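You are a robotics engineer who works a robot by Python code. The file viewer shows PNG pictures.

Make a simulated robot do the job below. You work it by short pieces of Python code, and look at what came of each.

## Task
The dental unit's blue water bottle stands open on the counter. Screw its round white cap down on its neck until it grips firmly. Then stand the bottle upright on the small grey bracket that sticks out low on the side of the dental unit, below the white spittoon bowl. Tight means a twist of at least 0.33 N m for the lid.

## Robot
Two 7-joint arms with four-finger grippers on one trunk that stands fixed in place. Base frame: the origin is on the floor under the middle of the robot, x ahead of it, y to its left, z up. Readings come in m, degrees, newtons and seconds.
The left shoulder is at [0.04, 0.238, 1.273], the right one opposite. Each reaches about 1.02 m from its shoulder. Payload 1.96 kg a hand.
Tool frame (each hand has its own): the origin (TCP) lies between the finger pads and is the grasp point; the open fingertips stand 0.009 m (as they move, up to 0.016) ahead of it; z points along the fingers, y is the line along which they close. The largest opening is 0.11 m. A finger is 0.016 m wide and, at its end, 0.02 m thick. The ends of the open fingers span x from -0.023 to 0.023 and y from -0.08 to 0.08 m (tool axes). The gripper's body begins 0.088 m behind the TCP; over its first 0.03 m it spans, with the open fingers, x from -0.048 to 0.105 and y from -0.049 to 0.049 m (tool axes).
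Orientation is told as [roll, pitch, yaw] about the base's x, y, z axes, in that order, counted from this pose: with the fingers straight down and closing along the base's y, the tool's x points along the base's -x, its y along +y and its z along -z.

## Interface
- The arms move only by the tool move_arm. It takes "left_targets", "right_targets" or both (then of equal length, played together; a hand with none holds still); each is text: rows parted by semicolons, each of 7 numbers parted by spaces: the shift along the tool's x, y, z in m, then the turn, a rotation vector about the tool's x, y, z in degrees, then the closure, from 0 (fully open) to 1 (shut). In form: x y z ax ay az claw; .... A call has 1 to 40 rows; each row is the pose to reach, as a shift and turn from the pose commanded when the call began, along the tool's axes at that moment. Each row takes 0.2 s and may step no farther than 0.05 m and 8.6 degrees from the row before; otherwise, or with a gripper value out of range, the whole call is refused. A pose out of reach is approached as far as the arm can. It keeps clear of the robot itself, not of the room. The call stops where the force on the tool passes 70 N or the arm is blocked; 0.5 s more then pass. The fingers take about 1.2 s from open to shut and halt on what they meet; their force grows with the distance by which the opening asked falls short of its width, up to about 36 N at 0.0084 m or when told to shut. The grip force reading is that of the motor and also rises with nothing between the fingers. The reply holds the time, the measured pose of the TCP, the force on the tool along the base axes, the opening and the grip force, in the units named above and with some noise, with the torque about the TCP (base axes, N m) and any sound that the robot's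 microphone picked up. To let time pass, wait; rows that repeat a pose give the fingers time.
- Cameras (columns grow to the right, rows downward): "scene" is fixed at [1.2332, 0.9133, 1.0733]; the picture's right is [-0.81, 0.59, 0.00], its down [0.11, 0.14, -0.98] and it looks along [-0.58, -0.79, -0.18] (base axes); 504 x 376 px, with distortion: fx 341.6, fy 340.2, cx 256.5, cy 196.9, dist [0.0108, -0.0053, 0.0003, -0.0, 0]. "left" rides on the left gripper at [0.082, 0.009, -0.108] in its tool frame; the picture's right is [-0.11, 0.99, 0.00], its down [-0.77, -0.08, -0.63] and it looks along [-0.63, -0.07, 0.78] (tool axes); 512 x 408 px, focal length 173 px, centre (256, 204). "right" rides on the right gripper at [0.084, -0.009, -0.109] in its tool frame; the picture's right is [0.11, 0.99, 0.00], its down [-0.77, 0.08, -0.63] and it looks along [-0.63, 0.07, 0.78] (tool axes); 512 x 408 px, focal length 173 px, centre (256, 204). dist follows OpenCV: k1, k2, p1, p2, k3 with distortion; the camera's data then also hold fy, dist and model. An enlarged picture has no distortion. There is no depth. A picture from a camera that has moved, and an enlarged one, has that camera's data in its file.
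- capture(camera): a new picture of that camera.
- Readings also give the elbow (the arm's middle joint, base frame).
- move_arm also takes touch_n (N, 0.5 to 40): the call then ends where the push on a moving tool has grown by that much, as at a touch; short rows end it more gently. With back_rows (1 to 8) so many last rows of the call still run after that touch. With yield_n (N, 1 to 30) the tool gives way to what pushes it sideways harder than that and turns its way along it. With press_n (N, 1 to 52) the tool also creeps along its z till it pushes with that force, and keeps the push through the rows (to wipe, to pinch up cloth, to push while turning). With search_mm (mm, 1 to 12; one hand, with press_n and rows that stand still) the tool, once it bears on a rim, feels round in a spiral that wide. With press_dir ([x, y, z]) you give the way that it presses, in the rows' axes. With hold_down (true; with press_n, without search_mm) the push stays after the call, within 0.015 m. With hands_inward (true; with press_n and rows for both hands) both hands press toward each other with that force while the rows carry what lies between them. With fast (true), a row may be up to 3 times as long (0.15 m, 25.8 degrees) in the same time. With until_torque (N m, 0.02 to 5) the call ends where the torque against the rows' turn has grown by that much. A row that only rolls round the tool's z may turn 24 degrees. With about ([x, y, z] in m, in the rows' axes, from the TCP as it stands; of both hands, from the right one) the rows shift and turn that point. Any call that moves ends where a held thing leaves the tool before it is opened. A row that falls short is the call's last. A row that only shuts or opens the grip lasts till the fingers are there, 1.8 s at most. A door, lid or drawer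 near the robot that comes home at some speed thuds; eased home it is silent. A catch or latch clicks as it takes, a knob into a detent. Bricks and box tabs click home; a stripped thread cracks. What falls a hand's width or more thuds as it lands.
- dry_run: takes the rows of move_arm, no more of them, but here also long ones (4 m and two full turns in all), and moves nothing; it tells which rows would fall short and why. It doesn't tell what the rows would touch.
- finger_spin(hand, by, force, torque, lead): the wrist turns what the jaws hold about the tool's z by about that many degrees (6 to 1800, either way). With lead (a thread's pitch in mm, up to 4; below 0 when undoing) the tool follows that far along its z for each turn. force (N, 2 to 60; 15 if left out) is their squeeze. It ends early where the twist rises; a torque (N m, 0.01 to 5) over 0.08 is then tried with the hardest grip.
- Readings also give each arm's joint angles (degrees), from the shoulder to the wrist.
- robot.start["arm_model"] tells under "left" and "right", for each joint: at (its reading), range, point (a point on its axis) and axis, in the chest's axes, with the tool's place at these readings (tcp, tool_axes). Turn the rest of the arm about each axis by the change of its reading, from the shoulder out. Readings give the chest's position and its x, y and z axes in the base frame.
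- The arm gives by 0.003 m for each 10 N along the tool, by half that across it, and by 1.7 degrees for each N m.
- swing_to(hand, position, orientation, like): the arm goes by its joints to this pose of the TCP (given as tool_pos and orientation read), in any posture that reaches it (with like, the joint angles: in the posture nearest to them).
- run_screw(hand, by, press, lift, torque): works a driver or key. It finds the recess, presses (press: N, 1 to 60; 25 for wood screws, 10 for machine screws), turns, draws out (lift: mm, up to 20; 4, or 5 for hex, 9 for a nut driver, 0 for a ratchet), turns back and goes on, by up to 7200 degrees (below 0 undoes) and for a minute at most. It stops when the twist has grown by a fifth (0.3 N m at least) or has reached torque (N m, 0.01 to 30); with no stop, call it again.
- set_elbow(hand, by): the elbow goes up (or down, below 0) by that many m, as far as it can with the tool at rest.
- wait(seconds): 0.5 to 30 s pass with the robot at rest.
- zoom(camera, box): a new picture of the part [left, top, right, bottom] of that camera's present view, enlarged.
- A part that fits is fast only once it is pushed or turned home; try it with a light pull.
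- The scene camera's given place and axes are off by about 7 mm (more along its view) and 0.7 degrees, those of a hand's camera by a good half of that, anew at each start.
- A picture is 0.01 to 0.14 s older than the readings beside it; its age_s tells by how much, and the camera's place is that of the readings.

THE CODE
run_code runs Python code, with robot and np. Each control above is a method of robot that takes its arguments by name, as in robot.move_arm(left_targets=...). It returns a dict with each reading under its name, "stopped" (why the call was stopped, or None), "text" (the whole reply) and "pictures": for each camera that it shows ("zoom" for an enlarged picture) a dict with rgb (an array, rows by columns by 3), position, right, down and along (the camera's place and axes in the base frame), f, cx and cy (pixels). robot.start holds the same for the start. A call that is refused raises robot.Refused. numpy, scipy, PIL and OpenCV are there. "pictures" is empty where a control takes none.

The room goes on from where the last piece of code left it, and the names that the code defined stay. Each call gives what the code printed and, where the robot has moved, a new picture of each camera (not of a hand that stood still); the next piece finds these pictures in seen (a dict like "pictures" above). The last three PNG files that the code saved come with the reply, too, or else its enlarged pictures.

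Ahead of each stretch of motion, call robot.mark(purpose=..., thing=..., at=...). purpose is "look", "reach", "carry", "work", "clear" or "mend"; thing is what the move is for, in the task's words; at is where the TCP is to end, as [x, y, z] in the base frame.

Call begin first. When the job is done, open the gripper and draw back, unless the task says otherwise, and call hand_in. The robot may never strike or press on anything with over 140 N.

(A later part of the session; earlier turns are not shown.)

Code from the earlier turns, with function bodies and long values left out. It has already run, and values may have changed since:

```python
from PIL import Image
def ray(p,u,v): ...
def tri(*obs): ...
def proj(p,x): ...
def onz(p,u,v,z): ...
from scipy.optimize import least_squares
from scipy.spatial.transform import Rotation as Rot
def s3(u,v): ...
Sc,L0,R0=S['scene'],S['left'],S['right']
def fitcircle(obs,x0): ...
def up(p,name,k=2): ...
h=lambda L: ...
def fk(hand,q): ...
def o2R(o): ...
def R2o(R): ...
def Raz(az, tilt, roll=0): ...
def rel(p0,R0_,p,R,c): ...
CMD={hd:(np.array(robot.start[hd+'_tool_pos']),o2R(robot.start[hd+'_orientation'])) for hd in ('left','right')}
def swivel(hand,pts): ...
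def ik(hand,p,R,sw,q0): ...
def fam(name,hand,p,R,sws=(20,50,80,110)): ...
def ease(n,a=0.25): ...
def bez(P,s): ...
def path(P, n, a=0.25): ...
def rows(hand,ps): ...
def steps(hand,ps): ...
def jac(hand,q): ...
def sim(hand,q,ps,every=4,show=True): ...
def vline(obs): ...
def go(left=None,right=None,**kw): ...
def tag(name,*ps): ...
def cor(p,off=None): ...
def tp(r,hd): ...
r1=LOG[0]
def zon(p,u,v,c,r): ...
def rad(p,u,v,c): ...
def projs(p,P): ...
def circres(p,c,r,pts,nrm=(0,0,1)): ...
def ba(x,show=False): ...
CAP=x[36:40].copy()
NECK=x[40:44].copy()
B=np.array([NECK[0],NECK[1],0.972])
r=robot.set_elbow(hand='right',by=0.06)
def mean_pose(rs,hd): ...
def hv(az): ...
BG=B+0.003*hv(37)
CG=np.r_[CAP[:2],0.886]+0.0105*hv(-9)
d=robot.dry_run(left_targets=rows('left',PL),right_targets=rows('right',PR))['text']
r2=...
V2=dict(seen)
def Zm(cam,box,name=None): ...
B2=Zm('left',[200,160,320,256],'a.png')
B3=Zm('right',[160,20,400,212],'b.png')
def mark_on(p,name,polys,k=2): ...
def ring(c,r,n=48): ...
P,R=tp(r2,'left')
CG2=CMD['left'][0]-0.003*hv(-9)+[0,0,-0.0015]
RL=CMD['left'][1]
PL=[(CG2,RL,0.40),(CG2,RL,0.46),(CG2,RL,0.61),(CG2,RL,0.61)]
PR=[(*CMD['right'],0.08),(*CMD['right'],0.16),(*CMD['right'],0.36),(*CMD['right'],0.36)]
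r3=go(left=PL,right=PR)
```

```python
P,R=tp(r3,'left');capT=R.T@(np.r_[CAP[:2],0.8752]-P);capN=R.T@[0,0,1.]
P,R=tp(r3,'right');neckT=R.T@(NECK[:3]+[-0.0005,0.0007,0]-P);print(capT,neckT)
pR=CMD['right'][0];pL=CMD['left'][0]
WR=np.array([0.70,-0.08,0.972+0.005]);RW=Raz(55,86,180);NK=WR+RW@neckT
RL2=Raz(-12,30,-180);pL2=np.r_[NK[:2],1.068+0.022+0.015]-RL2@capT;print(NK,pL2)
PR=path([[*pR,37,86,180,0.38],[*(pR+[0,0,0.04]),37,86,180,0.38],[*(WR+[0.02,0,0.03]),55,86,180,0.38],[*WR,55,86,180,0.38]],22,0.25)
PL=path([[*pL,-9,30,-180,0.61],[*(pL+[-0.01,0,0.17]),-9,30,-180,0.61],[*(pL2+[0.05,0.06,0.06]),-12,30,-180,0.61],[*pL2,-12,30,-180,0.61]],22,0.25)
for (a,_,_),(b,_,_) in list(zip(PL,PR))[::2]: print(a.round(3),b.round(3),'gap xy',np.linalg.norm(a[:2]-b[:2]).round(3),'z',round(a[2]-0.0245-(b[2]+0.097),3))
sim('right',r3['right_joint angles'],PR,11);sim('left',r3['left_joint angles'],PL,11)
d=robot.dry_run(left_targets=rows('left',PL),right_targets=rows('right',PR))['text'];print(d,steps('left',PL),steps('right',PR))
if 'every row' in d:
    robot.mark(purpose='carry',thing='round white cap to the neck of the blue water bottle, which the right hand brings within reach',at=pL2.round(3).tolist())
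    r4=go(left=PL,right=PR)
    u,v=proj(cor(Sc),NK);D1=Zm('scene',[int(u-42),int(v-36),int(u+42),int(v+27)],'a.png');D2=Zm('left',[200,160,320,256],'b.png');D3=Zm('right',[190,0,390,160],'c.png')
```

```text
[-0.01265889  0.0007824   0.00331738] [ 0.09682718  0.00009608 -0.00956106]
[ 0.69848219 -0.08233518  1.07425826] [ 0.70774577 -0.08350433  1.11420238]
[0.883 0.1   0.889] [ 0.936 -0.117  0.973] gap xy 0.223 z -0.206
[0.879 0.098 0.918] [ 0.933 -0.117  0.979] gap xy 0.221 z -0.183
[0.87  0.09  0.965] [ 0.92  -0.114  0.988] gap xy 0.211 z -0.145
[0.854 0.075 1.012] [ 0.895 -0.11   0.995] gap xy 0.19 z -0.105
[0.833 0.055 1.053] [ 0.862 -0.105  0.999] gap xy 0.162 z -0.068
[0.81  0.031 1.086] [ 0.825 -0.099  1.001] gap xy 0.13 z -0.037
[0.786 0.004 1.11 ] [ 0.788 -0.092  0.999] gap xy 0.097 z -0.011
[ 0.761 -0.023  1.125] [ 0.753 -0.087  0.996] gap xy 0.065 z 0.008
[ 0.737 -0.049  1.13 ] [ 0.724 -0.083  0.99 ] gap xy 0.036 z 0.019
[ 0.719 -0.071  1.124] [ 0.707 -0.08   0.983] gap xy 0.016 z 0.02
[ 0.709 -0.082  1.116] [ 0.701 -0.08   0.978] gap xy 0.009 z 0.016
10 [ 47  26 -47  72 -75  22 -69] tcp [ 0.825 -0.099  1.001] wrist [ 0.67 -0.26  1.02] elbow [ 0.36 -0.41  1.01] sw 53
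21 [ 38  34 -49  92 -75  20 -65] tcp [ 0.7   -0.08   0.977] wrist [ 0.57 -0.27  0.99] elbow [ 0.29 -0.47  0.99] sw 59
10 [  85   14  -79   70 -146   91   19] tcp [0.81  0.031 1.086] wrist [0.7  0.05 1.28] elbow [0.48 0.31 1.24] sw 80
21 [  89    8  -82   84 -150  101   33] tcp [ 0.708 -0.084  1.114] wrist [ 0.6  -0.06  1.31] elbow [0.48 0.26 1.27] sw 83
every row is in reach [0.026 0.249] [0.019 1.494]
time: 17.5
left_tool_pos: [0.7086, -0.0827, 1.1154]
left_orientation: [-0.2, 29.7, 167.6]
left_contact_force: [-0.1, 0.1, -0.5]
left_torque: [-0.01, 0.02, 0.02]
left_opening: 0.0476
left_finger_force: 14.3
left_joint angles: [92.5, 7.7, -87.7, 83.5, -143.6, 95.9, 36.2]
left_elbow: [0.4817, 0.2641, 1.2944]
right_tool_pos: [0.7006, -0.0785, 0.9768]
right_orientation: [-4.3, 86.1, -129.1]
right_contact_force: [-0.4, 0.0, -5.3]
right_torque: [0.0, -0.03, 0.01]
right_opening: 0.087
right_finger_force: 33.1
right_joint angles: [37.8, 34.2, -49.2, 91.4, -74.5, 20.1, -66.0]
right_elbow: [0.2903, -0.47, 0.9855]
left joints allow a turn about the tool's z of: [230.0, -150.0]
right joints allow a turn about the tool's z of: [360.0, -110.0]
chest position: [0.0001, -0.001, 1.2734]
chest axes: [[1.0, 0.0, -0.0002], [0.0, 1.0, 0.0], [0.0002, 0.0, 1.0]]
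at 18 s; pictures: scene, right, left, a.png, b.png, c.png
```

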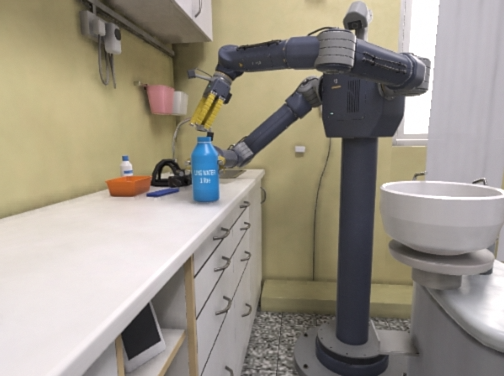

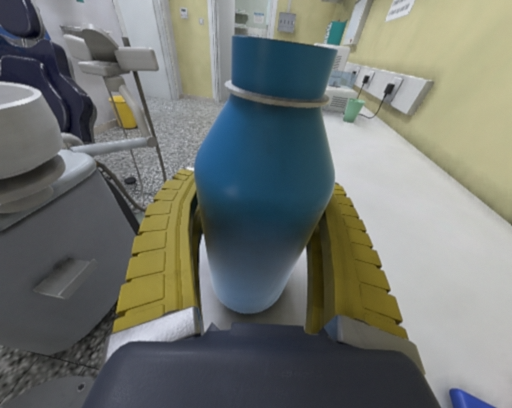

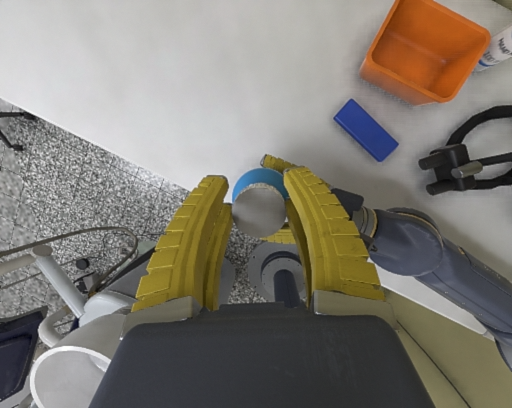

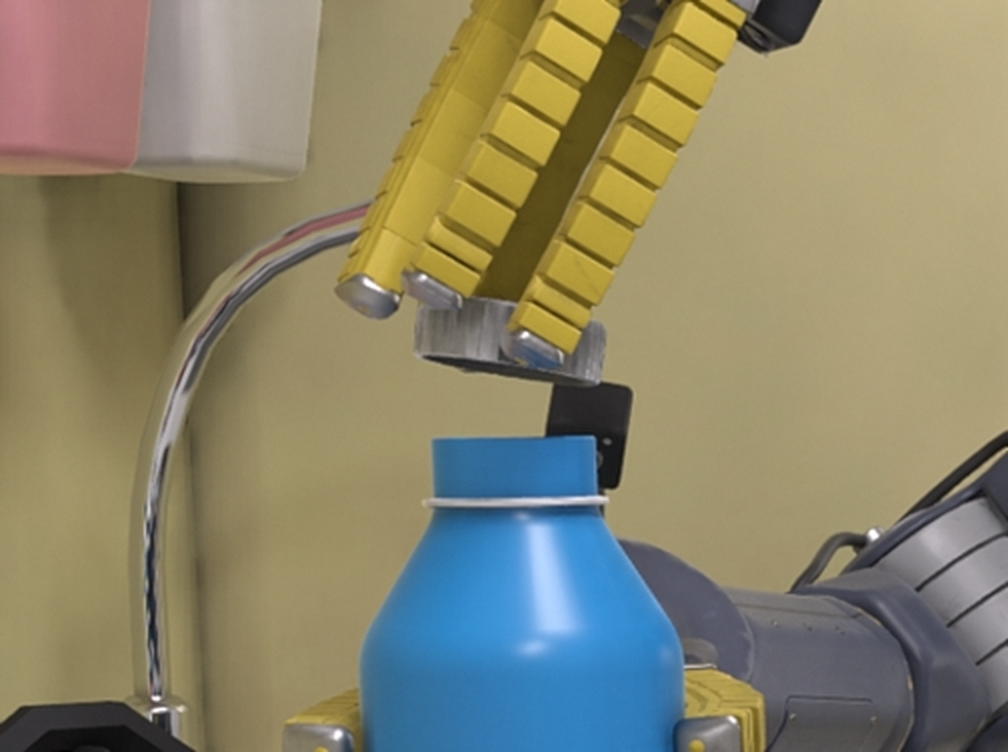

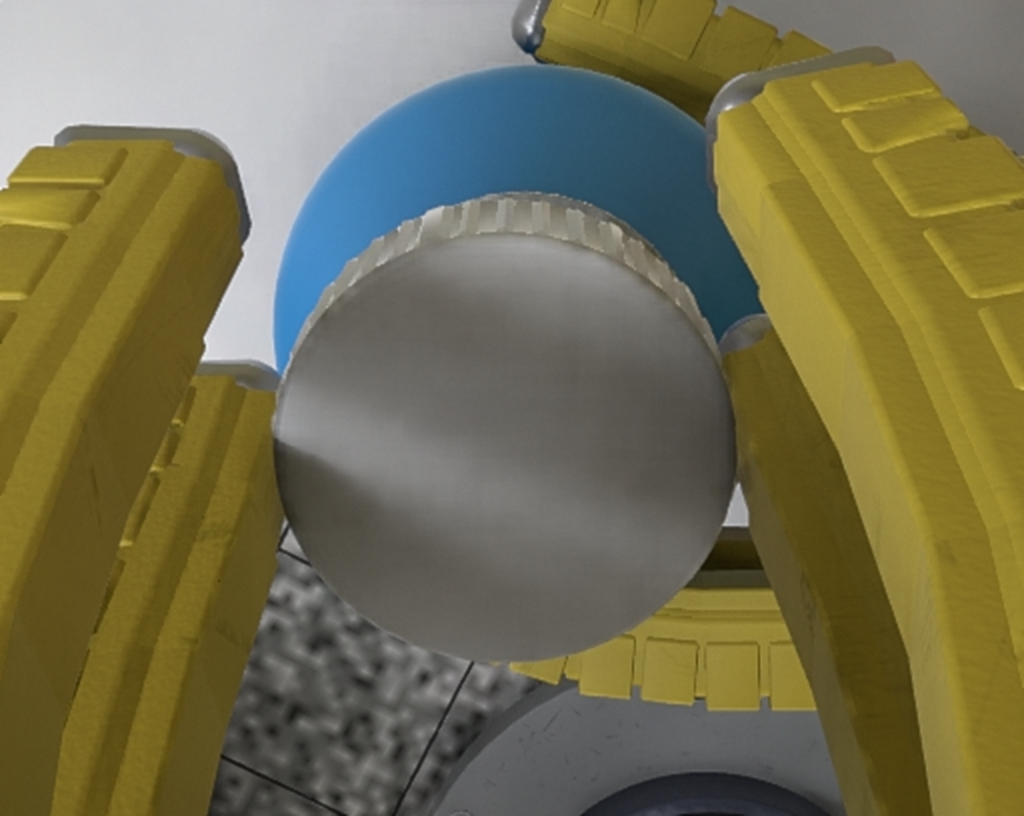

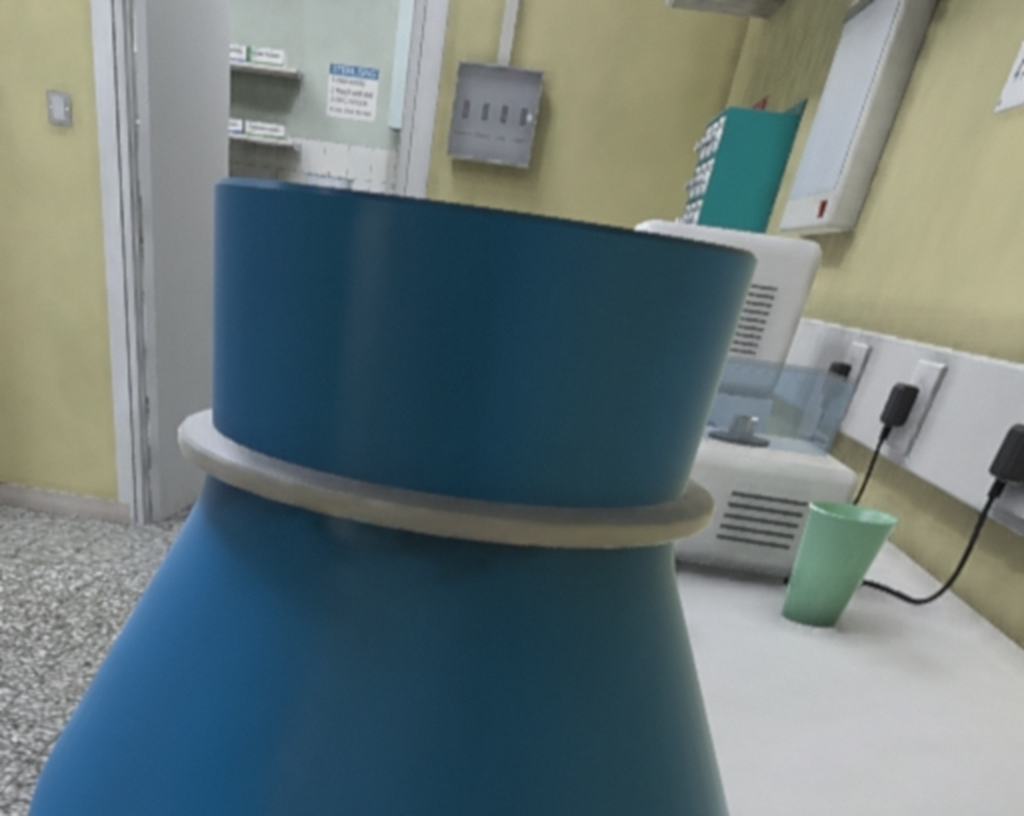

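```python
def nvec(a,b): n=np.array([a,b,1.]);return n/np.linalg.norm(n)
def fitcap(tops,bots,c0,n0=(0,0),rt=0.0246,rb=0.0249,hh=0.0148):
    def res(x):
        n=nvec(*x[3:5]);o=[]
        for p,pts in tops:o+=list(circres(cor(p),x[:3],rt,pts,n))
        for p,pts in bots:o+=list(circres(cor(p),x[:3]-hh*n,rb,pts,n))
        return np.array(o)
    f=least_squares(res,np.r_[c0,n0],x_scale=[1e-3]*3+[.02]*2);print('res',f.fun.round(1));return f.x[:3],nvec(*f.x[3:5])
P,R=tp(r4,'left')
c,n=fitcap([(D2,h([(277,440),(330,303),(410,250),(500,232),(600,253),(690,323),(735,445),(680,590),(520,663),(350,600)])),(D1,h([(417,304),(480,298),(604,324)]))],
           [(D2,h([(505,196),(420,213),(600,215)])),(D1,h([(415,352),(601,382),(480,358),(480,373),(560,385)]))],P+R@capT,(-0.17,0.03))
print(c,n,np.degrees(np.arccos(n[2])),'tool',R.T@(c-P),R.T@n,np.degrees(np.arctan2((R.T@n)[0],-(R.T@n)[2])))
Pr,Rr=tp(r4,'right');NK=Pr+Rr@neckT
print('neck pred',NK,2*proj(cor(D1),NK),'seen (513.5,437)')
f=least_squares(lambda x:np.r_[circres(cor(D2),[x[0],x[1],x[2]-0.058],0.0437,h([(274,330),(300,235),(380,122),(470,75),(550,66),(640,84),(700,124)])),proj(cor(D1),x)-[513.5/2,437/2],circres(cor(D3),[x[0],x[1],x[2]-0.0172],0.0249,h([(179,440),(713,505),(450,520),(300,488),(600,533)]))/3],NK,x_scale=1e-3);print(f.x,f.fun.round(1))
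print('cap bottom centre',c-0.0148*n,2*proj(cor(D1),c-0.0148*n))
```

```text
res [-2.   0.4 -0.  -0.2 -1.1 -2.  -1.6  0.2  1.2 -1.8 -5.8 -1.3 -0.8 -0.3 -0.3  0.2 -2.5 -0.4 -0.1 -0.6 -0.3]
[ 0.69726319 -0.07935398  1.10695908] [-0.17548504  0.02863573  0.98406554] 10.241996370550142 tool [-0.01442403 -0.00082834  0.00149307] [ 0.33334655  0.00642423 -0.94278248] 19.47244211541014
neck pred [ 0.69938965 -0.08127794  1.07405094] [514.02287725 440.05634469] seen (513.5,437)
[ 0.69693867 -0.08114267  1.07395693] [ 2.  -2.5 -0.5  0.6  0.5  1.1 -1.4  4.4  1.7  2.7 -2.3  0.8  0.6  0.6]
cap bottom centre [ 0.69986037 -0.07977779  1.09239491] [512.72824154 370.57420908]
at 18 s; pictures: none, as the robot has not moved
```

```python
capT=R.T@(c-P);capN=R.T@n
NKxy=np.array([0.698,-0.0812])
RL2=Raz(-12,19.5,-180);pL2=np.r_[NKxy,1.068+0.005+0.0148]-RL2@capT
WR2=CMD['right'][0]+[0,0,-0.0055]
PL=path([[*CMD['left'][0],-12,30,-180,0.61],[*pL2,-12,19.5,-180,0.61]],6,0.4)
PR=path([[*CMD['right'][0],55,86,180,0.38],[*WR2,55,86,180,0.38]],4,0.4);PR+=[PR[-1]]*2
robot.mark(purpose='carry',thing='round white cap onto the neck of the bottle',at=pL2.round(3).tolist())
r5=go(left=PL,right=PR);print(pL2)
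u,v=proj(cor(Sc),NK);BOXN=[int(u-42),int(v-36),int(u+42),int(v+27)]
E1=Zm('scene',BOXN,'a.png');E2=Zm('left',[200,160,320,256],'b.png');E3=Zm('right',[190,0,390,160],'c.png')
```

```text
time: 19.0
left_tool_pos: [0.7118, -0.0857, 1.0947]
left_orientation: [0.0, 19.3, 168.0]
left_contact_force: [0.2, -0.5, 0.0]
left_torque: [0.03, -0.01, 0.01]
left_opening: 0.0476
left_finger_force: 14.2
left_joint angles: [92.2, 4.3, -87.8, 73.1, -135.2, 99.0, 27.3]
left_elbow: [0.4821, 0.2387, 1.2914]
right_tool_pos: [0.7001, -0.0787, 0.9717]
right_orientation: [-3.9, 86.2, -128.8]
right_contact_force: [0.0, -0.1, -4.9]
right_torque: [0.02, 0.01, -0.01]
right_opening: 0.087
right_finger_force: 33.4
right_joint angles: [37.1, 33.8, -48.6, 90.9, -74.1, 20.6, -67.4]
right_elbow: [0.2864, -0.4643, 0.9802]
left joints allow a turn about the tool's z of: [210.0, -160.0]
right joints allow a turn about the tool's z of: [360.0, -100.0]
chest position: [0.0001, -0.0011, 1.2734]
chest axes: [[1.0, 0.0, -0.0002], [0.0, 1.0, 0.0001], [0.0002, -0.0001, 1.0]]
[ 0.71063984 -0.08473353  1.09402227]
at 19 s; pictures: scene, right, left, a.png, b.png, c.png
```

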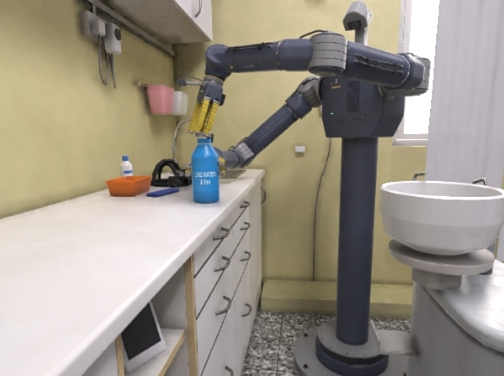

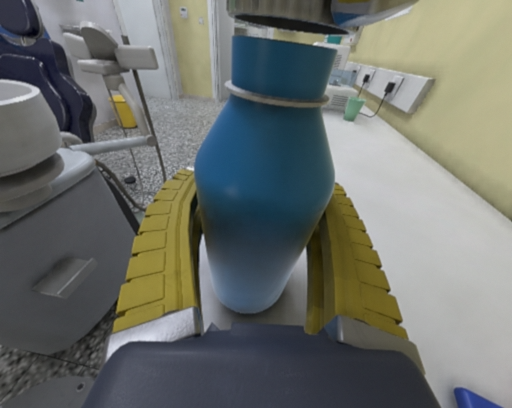

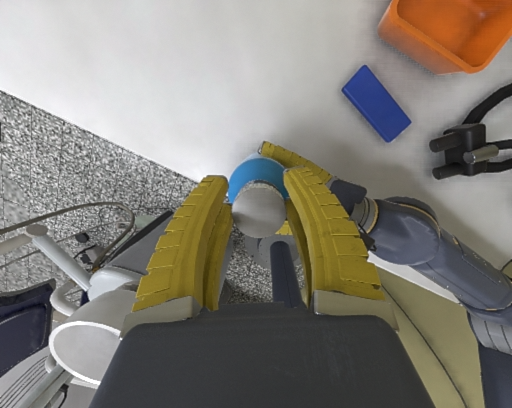

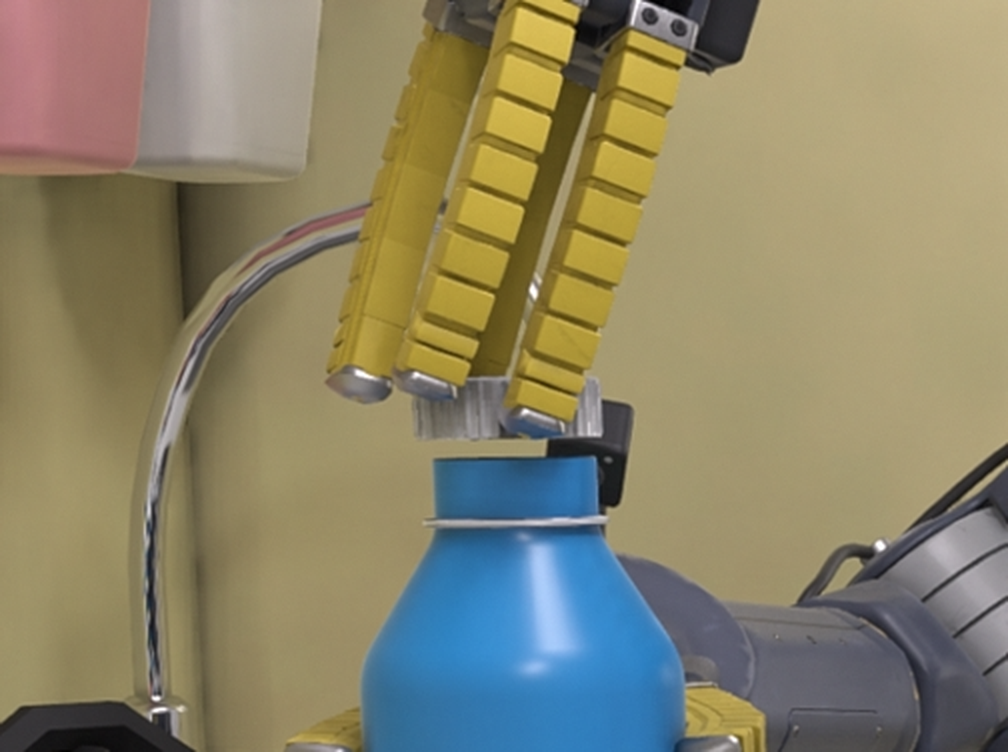

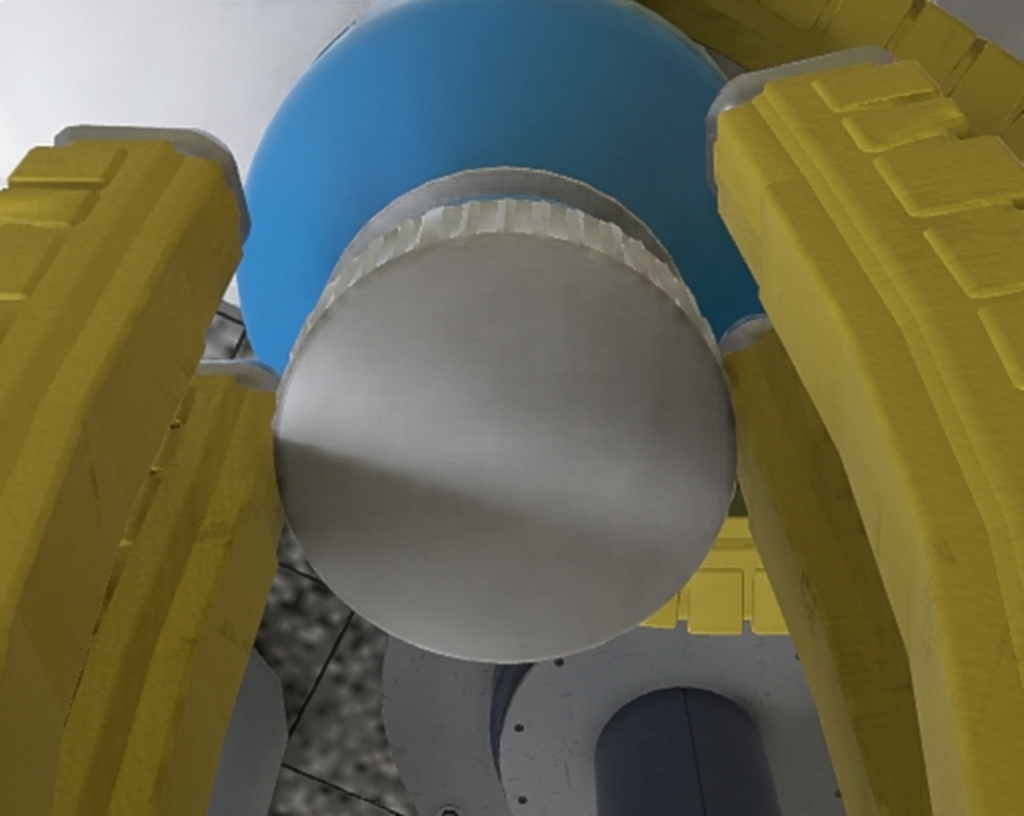

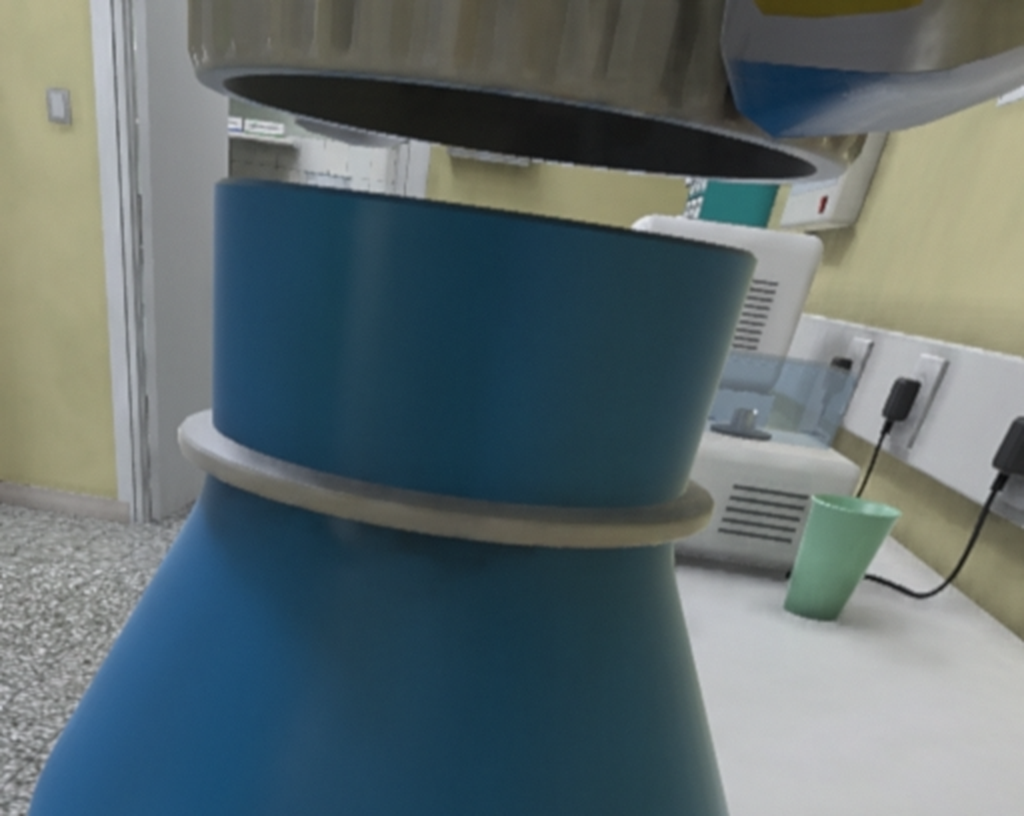

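```python
P,R=tp(r5,'left')
c,n=fitcap([(E2,h([(277,440),(330,303),(410,250),(500,232),(600,253),(690,323),(735,445),(680,590),(520,663),(350,606)])),(E1,h([(412,380),(599,378)]))],
           [(E2,h([(505,199),(420,216),(600,220)])),(E1,h([(416,438),(602,435.5),(480,439)]))],P+R@capT,(0,0))
print('cap',c,n,'bottom',c-0.0148*n)
ringpts=h([(345,251),(385,207),(440,176),(510,166),(580,181),(640,218),(668,256)])
f=least_squares(lambda x:np.r_[circres(cor(E2),x[:3],x[3],ringpts),proj(cor(E1),x[:3])-[515/2,521/2],(x[3]-0.0249)/0.0003],[0.698,-0.081,1.052,0.0249],x_scale=1e-3);print('ring',f.x,f.fun.round(1))
RINGC=f.x[:3]
# lateral offsets as the right camera sees them
N0=np.array([0.698,-0.0812])
for nm,a,b in (('neck top',(217,185),(755,255)),('neck low',(213,400),(690,480)),('ring',(179,440),(713,505)),('cap inner',(222,84),(815,172)),('cap outer',(190,55),(865,140))):
    ra,rb_=rad(E3,a[0]/2,a[1]/2,N0),rad(E3,b[0]/2,b[1]/2,N0);print(nm,round((ra+rb_)/2,4),round((rb_-ra)/2,4))
for nm,a,b in (('neck top',(434,460),(595,457)),('cap',(416,436),(602,434))):
    ra,rb_=rad(E1,a[0]/2,a[1]/2,N0),rad(E1,b[0]/2,b[1]/2,N0);print('scene',nm,round((ra+rb_)/2,4),round((rb_-ra)/2,4))
```

```text
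res [-3.  -0.5 -0.4  0.3  0.2 -0.7 -1.9 -2.  -0.8 -0.4  5.   1.2 -1.4 -1.2 -2.2  3.4  0.1 -0.4]
cap [ 0.69829931 -0.08176303  1.0896248 ] [0.01169401 0.02972079 0.99948983] bottom [ 0.69812624 -0.08220289  1.07483235]
ring [ 0.69795066 -0.08116931  1.05285605  0.0241818 ] [-0.2 -0.3 -0.  -0.5 -0.6  0.3 -0.7  3.4 -0.7 -2.4]
neck top 0.0002 0.022
neck low 0.0004 0.0224
ring 0.0001 0.0253
cap inner 0.0016 0.0231
cap outer 0.0017 0.0256
scene neck top -0.0012 0.0215
scene cap -0.0025 0.0248
at 19 s; pictures: none, as the robot has not moved
```

```python
pL3=CMD['left'][0]+[-0.0011,0.001,-0.004];RL=CMD['left'][1]
r6=go(left=[(pL3,RL,0.61)],right=[(CMD['right'][0]+[0,0,-0.0018],CMD['right'][1],0.38)])
r7=go(left=[(pL3+[0,0,-0.0015*i],RL,0.61) for i in range(1,11)],touch_n=3)
F1=Zm('scene',BOXN,'a.png');F2=Zm('left',[200,160,320,256],'b.png');F3=Zm('right',[190,0,390,160],'c.png')
```

```text
time: 19.7
left_tool_pos: [0.7103, -0.0831, 1.0912]
left_orientation: [0.0, 19.4, 168.1]
left_contact_force: [0.2, 0.2, -0.3]
left_torque: [-0.03, 0.0, 0.01]
left_opening: 0.0476
left_finger_force: 14.5
left_joint angles: [91.9, 4.6, -87.9, 73.6, -135.4, 98.8, 27.6]
left_elbow: [0.4827, 0.24, 1.2876]
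right_tool_pos: [0.7002, -0.0787, 0.9712]
right_orientation: [-3.2, 86.2, -128.2]
right_contact_force: [0.2, -0.3, -0.7]
right_torque: [-0.08, 0.0, -0.01]
right_opening: 0.087
right_finger_force: 33.0
right_joint angles: [36.9, 33.7, -48.3, 90.8, -73.9, 20.7, -68.0]
right_elbow: [0.2878, -0.464, 0.9803]
left joints allow a turn about the tool's z of: [210.0, -160.0]
right joints allow a turn about the tool's z of: [360.0, -100.0]
chest position: [-0.0001, -0.001, 1.2734]
chest axes: [[1.0, 0.0, -0.0001], [0.0, 1.0, 0.0], [0.0001, 0.0, 1.0]]
time: 22.2
left_tool_pos: [0.71, -0.0835, 1.0794]
left_orientation: [0.1, 19.4, 168.1]
left_contact_force: [-0.6, -0.1, 0.8]
left_torque: [-0.06, 0.02, -0.03]
left_opening: 0.048
left_finger_force: 14.7
left_joint angles: [91.0, 4.6, -88.2, 73.8, -135.9, 98.0, 28.3]
left_elbow: [0.4838, 0.2399, 1.2804]
right_tool_pos: [0.6999, -0.0783, 0.9712]
right_orientation: [-3.9, 86.1, -128.8]
right_contact_force: [0.6, -0.1, -3.1]
right_torque: [0.06, -0.06, -0.04]
right_opening: 0.087
right_finger_force: 32.8
right_joint angles: [37.0, 33.7, -48.4, 90.9, -74.0, 20.6, -67.7]
right_elbow: [0.2878, -0.464, 0.9803]
left joints allow a turn about the tool's z of: [210.0, -160.0]
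chest position: [-0.0001, -0.001, 1.2734]
chest axes: [[1.0, 0.0, -0.0001], [0.0, 1.0, 0.0], [0.0001, 0.0, 1.0]]
stopped in row 10 (left hand): the force on the tool changed by as much as was asked; the commanded pose now lies on the row's line, as far along as the tool got
at 22 s; pictures: scene, left, a.png, b.png, c.png
```

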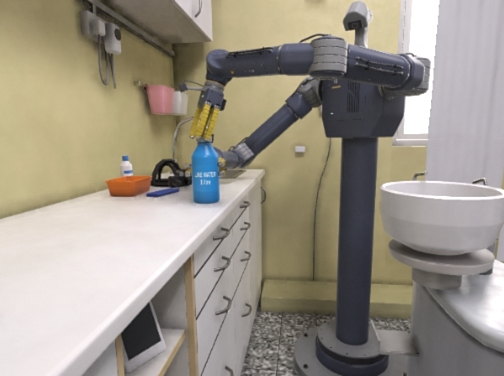

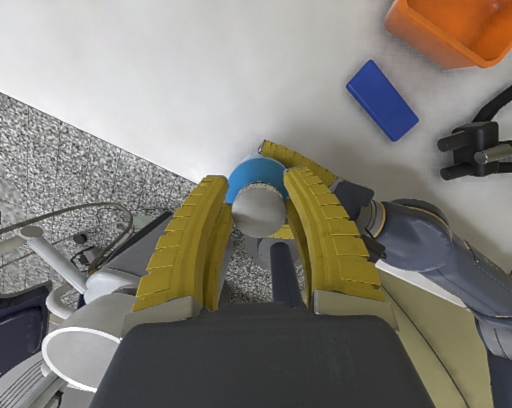

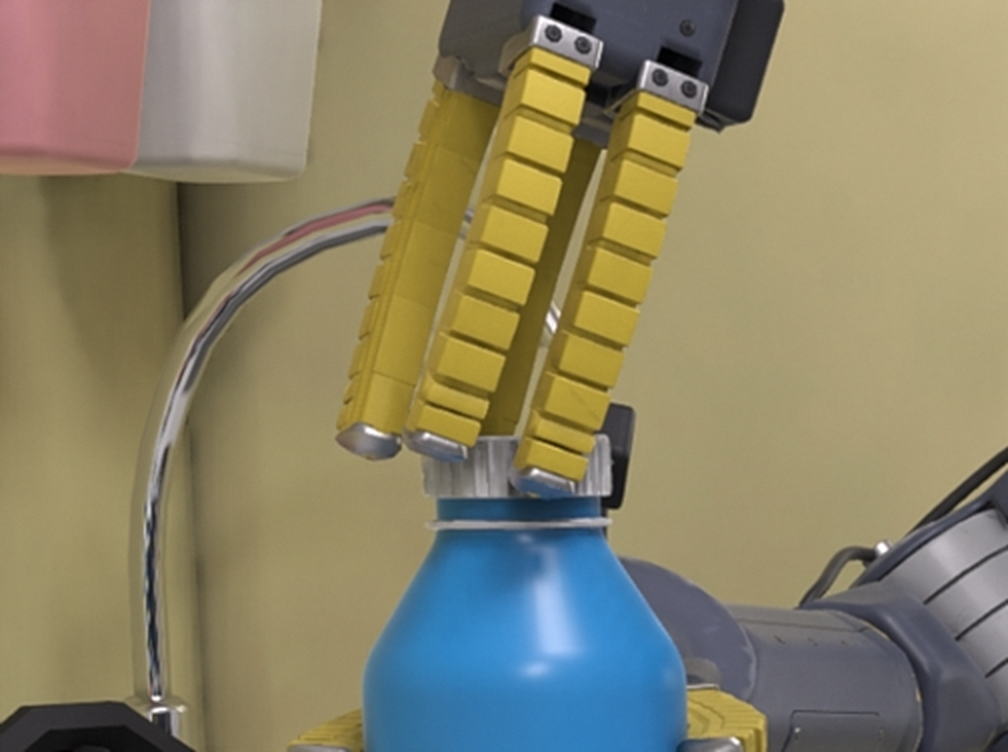

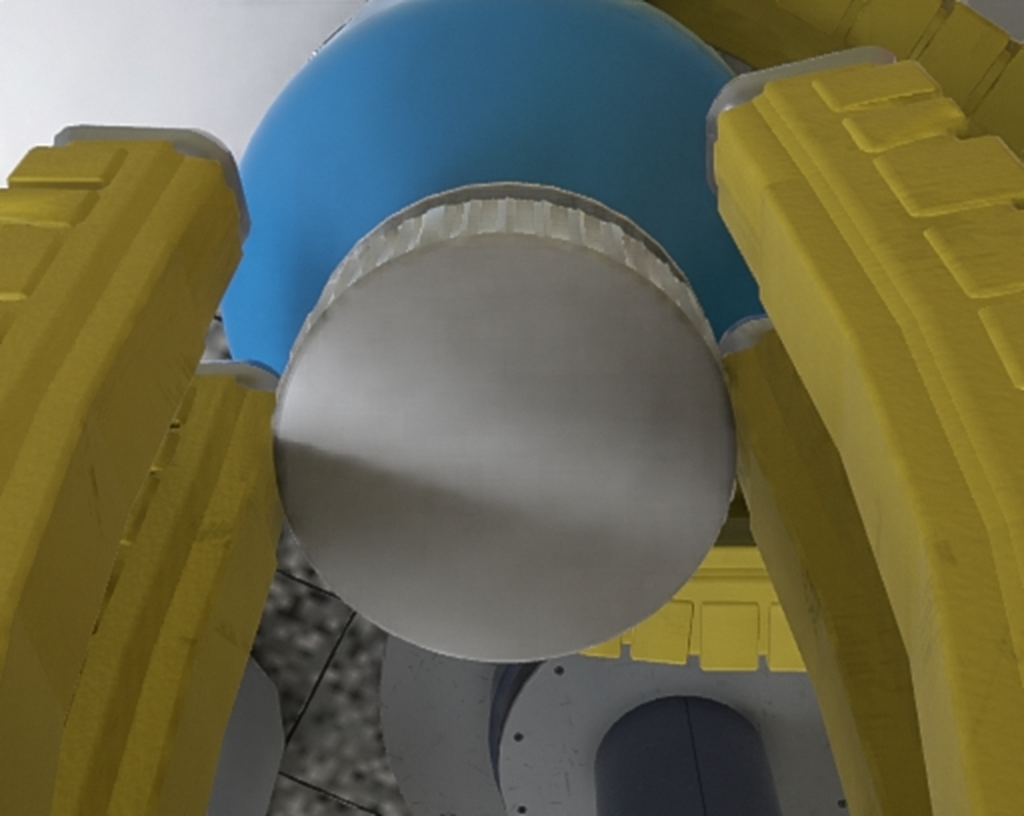

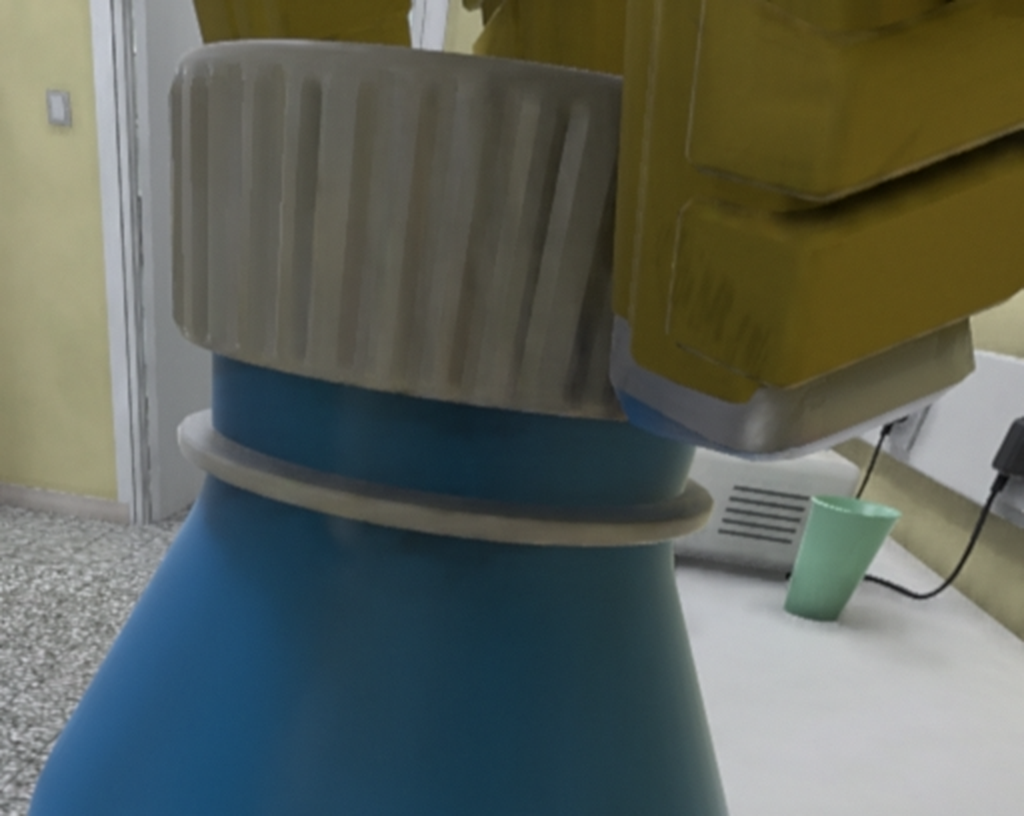

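```python
P5,R5=tp(r5,'left');capT2=R5.T@(c-0.007*n-P5);print(capT2,capT-0.007*capN)
CMD['left']=(np.array([0.7098,-0.0835,1.0790]),Raz(-12,19.5,-180))
AX=CMD['left'][0]+CMD['left'][1]@((capT2+capT-0.007*capN)/2);print('axis',AX)
def orbit(hand,ax,ang,dz,n,claw,dz0=0):
    p0,R0_=CMD[hand];out=[]
    for s_ in ease(n,0.2):
        Q=Rot.from_euler('z',-ang*s_,degrees=True).as_matrix()
        out.append((ax+Q@(p0-ax)+[0,0,-dz*s_-dz0],Q@R0_,claw))
    return out
PL=orbit('left',AX,90,0.001,14,0.61,0.0005)
sim('left',r7['left_joint angles'],PL,7)
d=robot.dry_run(left_targets=rows('left',PL))['text'];print(d,steps('left',PL))
if 'every row' in d:
    robot.mark(purpose='work',thing='round white cap: screw it down on the bottle neck',at=PL[-1][0].round(3).tolist())
    r8=go(left=PL,until_torque=0.3)
    G1=Zm('scene',BOXN,'a.png');G2=Zm('left',[200,160,320,256],'b.png');G3=Zm('right',[190,0,390,160],'c.png')
```

```text
[-0.01726066 -0.00082347  0.00674584] [-0.01675746 -0.00087331  0.00809255]
axis [ 0.69671578 -0.07985152  1.06632862]
6 [  90    8  -86   72 -120   88  -18] tcp [ 0.703 -0.092  1.078] wrist [ 0.66 -0.03  1.29] elbow [0.48 0.27 1.27] sw 87
13 [  91    5  -88   60 -104   94  -77] tcp [ 0.693 -0.093  1.078] wrist [ 0.71 -0.02  1.29] elbow [0.48 0.24 1.28] sw 89
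every row is in reach [0.002 7.522]
time: 25.5
left_tool_pos: [0.6936, -0.0926, 1.0781]
left_orientation: [0.2, 19.4, 77.5]
left_contact_force: [1.9, -1.6, 3.7]
left_torque: [0.03, -0.02, 0.02]
left_opening: 0.048
left_finger_force: 14.0
left_joint angles: [91.4, 4.4, -89.4, 58.7, -102.6, 94.2, -77.9]
left_elbow: [0.4826, 0.2391, 1.2823]
right_tool_pos: [0.6992, -0.0789, 0.9711]
right_orientation: [-1.2, 86.2, -126.2]
right_contact_force: [-1.3, 1.3, -4.8]
right_torque: [-0.01, -0.11, -0.05]
right_opening: 0.087
right_finger_force: 33.3
right_joint angles: [37.1, 33.8, -48.6, 91.0, -74.2, 20.3, -67.4]
right_elbow: [0.2876, -0.4645, 0.9786]
left joints allow a turn about the tool's z of: [90.0, -270.0]
chest position: [-0.0001, -0.001, 1.2734]
chest axes: [[1.0, 0.0, -0.0001], [0.0, 1.0, 0.0], [0.0001, 0.0, 1.0]]
at 25 s; pictures: scene, left, a.png, b.png, c.png
```

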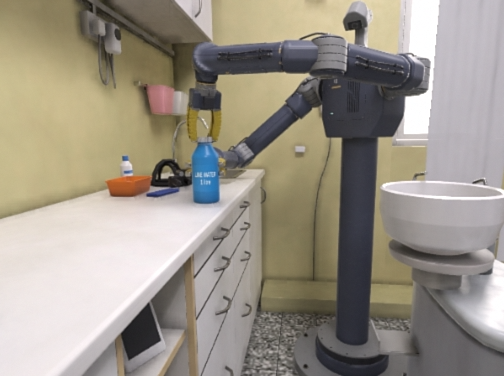

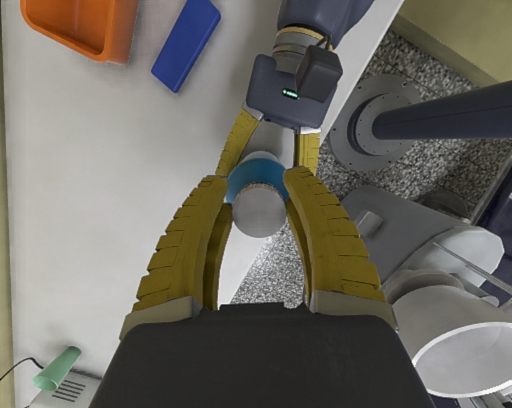

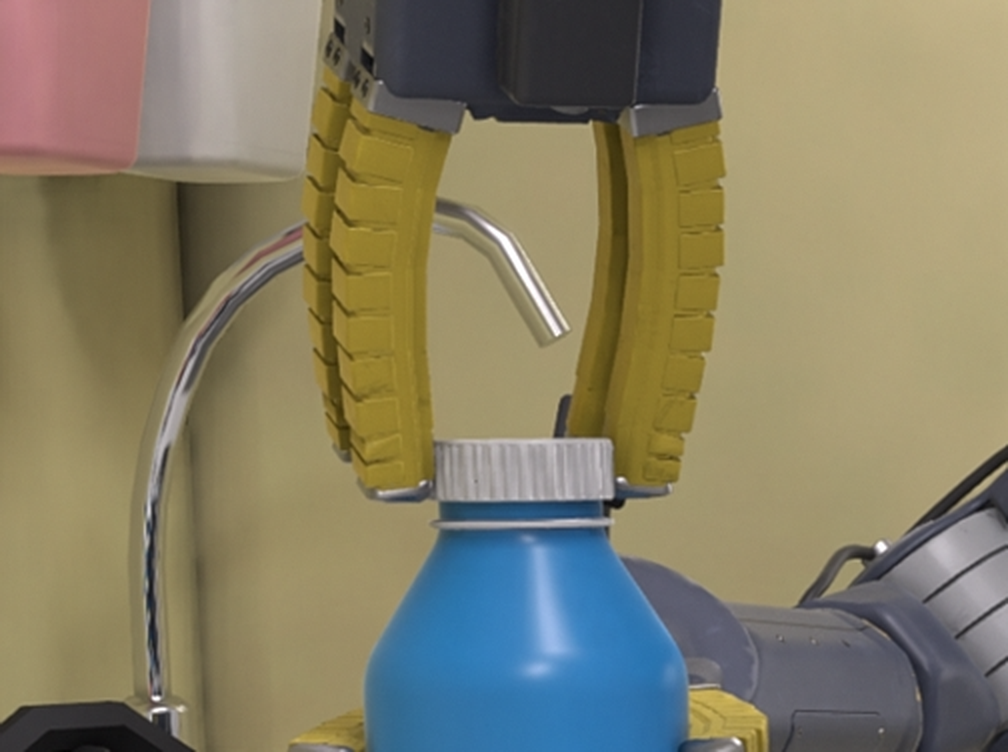

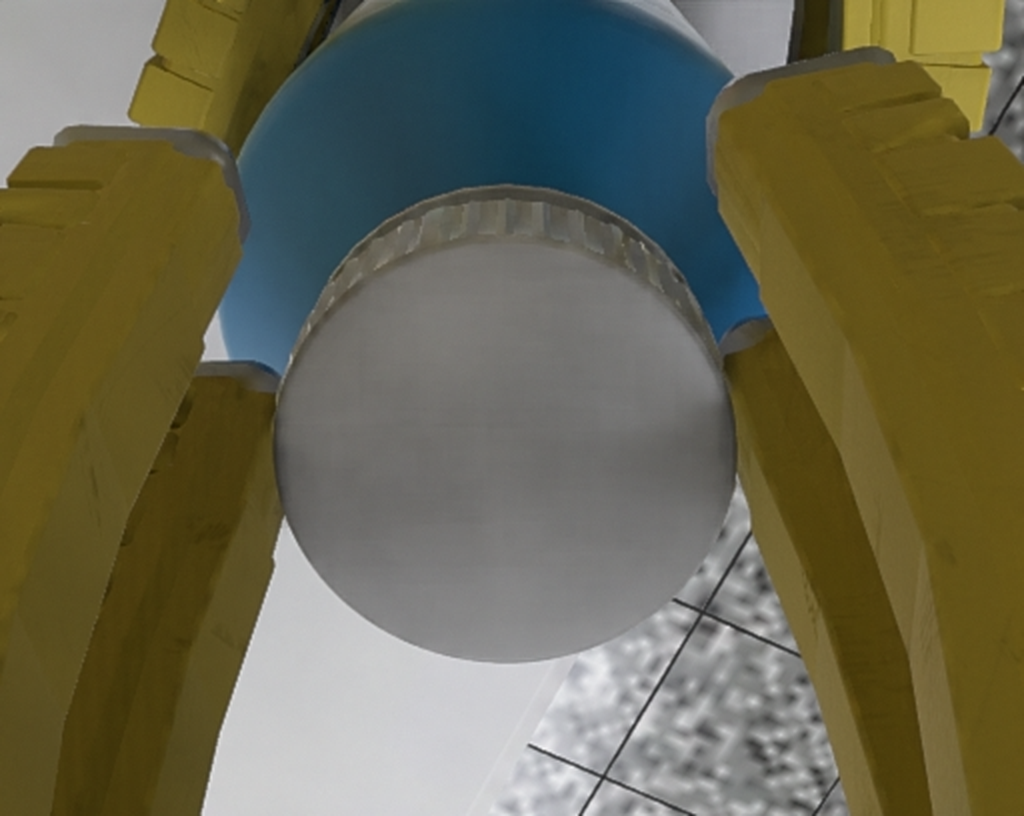

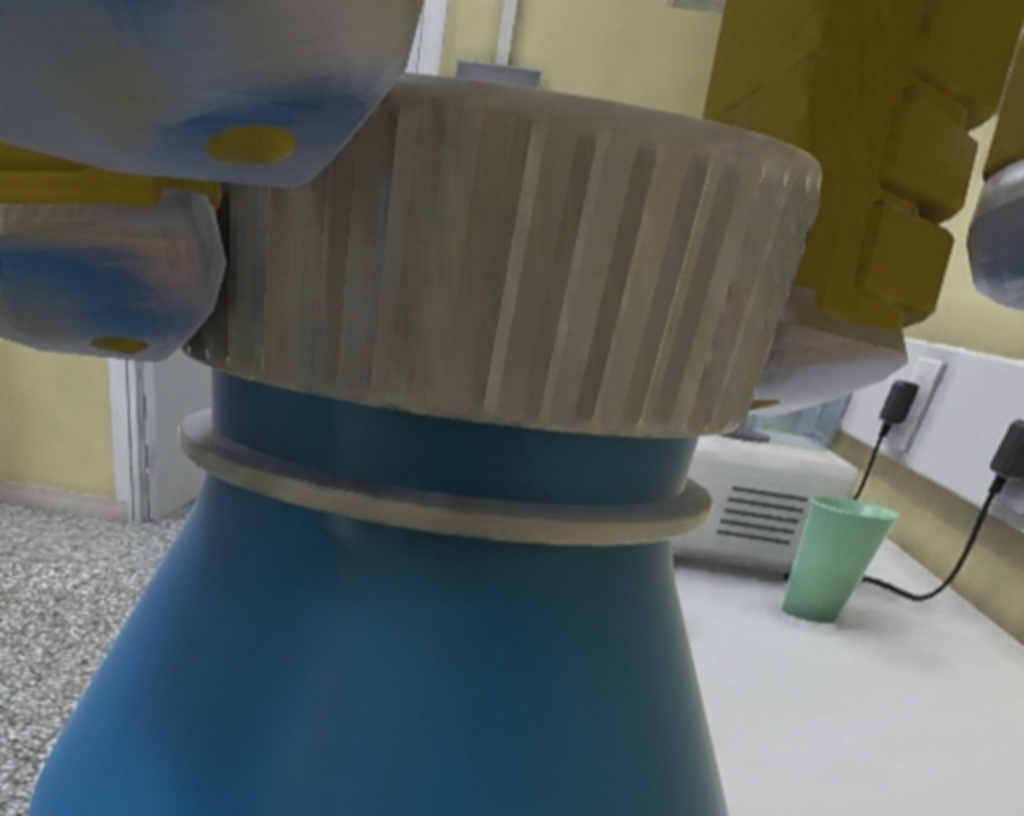

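```python
P8,R8=tp(r8,'left');AX2=P8+R8@((capT2+capT-0.007*capN)/2);Pr,Rr=tp(r8,'right');print(AX2,Pr+Rr@neckT)
pc=np.array([0.6972,-0.0802,1.0735]);p0=CMD['left'][0]
PL=[(p0,CMD['left'][1],0.38)]
for s_,ro in ((0.15,-1),(0.45,-5),(0.75,-10),(0.93,-17),(1,-25)):
    PL.append((p0+(pc-p0)*s_,Raz(-102,19.5*(1-s_),-180+ro),0.38))
for ro in (-41,-62,-85,-108,-131,-154,-177,-197,-212,-220):
    PL.append((pc,Raz(-102,0,-180+ro),0.38))
PL.append((pc,PL[-1][1],0.615))
sim('left',r8['left_joint angles'],PL,4)
d=robot.dry_run(left_targets=rows('left',PL))['text'];print(d,steps('left',PL[:6]))
if 'every row' in d:
    robot.mark(purpose='work',thing='round white cap: grip from above to screw it down',at=pc.round(3).tolist())
    r9=go(left=PL)
    H1=Zm('scene',BOXN,'a.png');H2=Zm('left',[200,140,320,236],'b.png');H3=Zm('right',[190,0,390,160],'c.png')
```

```text
[ 0.69734181 -0.07952188  1.06544955] [ 0.6975971  -0.08159176  1.06834768]
3 [  96    0  -98   56 -108  101  -68] tcp [ 0.696 -0.083  1.074] wrist [ 0.7  -0.06  1.3 ] elbow [0.48 0.2  1.31] sw 99
7 [  96   -2  -97   54 -115  106  -17] tcp [ 0.697 -0.08   1.074] wrist [ 0.7  -0.08  1.3 ] elbow [0.48 0.19 1.31] sw 99
11 [  92   -2  -89   54 -125  112   72] tcp [ 0.697 -0.08   1.074] wrist [ 0.7  -0.08  1.3 ] elbow [0.48 0.19 1.29] sw 90
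15 [  89   -2  -82   54 -136  118  135] tcp [ 0.697 -0.08   1.074] wrist [ 0.7  -0.08  1.3 ] elbow [0.48 0.19 1.27] sw 82
16 [  89   -2  -82   54 -136  118  135] tcp [ 0.697 -0.08   1.074] wrist [ 0.7  -0.08  1.3 ] elbow [0.48 0.19 1.27] sw 82
left hand would fall short: row 14, 15, 16, 17 (row 14: joint 7 at its end (1 is at the shoulder); short by 0.001 m and 81.0 degrees; another posture of the arm reaches the last pose) [0.004 8.115]
at 25 s; pictures: scene
```

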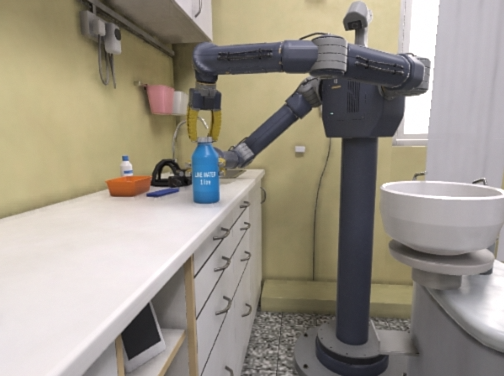

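```python
def rows(hand,ps):
    p0,R0_=CMD[hand];out=[];prev=np.zeros(3)
    for p,R,c in ps:
        d=R0_.T@(np.array(p)-p0);rv=Rot.from_matrix(R0_.T@R).as_rotvec(degrees=True);m=np.linalg.norm(rv)
        if m>1e-6:
            rv=min([rv*(1+360*k/m) for k in (-1,0,1)],key=lambda v:np.linalg.norm(v-prev))
        prev=rv;out.append(' '.join(f'{x:.5f}' for x in [*d,*rv,c]))
    return ';'.join(out)
d=robot.dry_run(left_targets=rows('left',PL))['text'];print(d)
if 'every row' in d:
    robot.mark(purpose='work',thing='round white cap: grip from above to screw it down',at=pc.round(3).tolist())
    try: r9=go(left=PL)
    except robot.Refused as e:
        print('refused',e);r9=go(left=PL[:6])
        if not r9['stopped']: r9=go(left=PL[6:])
    H1=Zm('scene',BOXN,'a.png');H2=Zm('left',[200,140,320,236],'b.png');H3=Zm('right',[190,0,390,160],'c.png')
```

```text
every row is in reach
time: 30.2
left_tool_pos: [0.6976, -0.0812, 1.0724]
left_orientation: [0.0, 0.1, -62.3]
left_contact_force: [-0.5, -0.7, -0.3]
left_torque: [0.02, 0.02, 0.01]
left_opening: 0.0435
left_finger_force: 3.3
left_joint angles: [87.9, -2.8, -79.6, 54.0, -138.9, 120.2, 132.7]
left_elbow: [0.4778, 0.1865, 1.2631]
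right_tool_pos: [0.6996, -0.0792, 0.9712]
right_orientation: [-5.3, 86.0, -130.3]
right_contact_force: [1.1, -0.1, -4.9]
right_torque: [0.03, 0.01, 0.04]
right_opening: 0.087
right_finger_force: 33.8
right_joint angles: [37.2, 33.8, -48.7, 90.9, -74.1, 20.6, -67.3]
right_elbow: [0.2876, -0.4645, 0.9786]
left joints allow a turn about the tool's z of: [310.0, -50.0]
chest position: [-0.0, -0.001, 1.2734]
chest axes: [[1.0, 0.0, -0.0001], [0.0, 1.0, 0.0], [0.0001, 0.0, 1.0]]
at 30 s; pictures: scene, right, left, a.png, b.png, c.png
```

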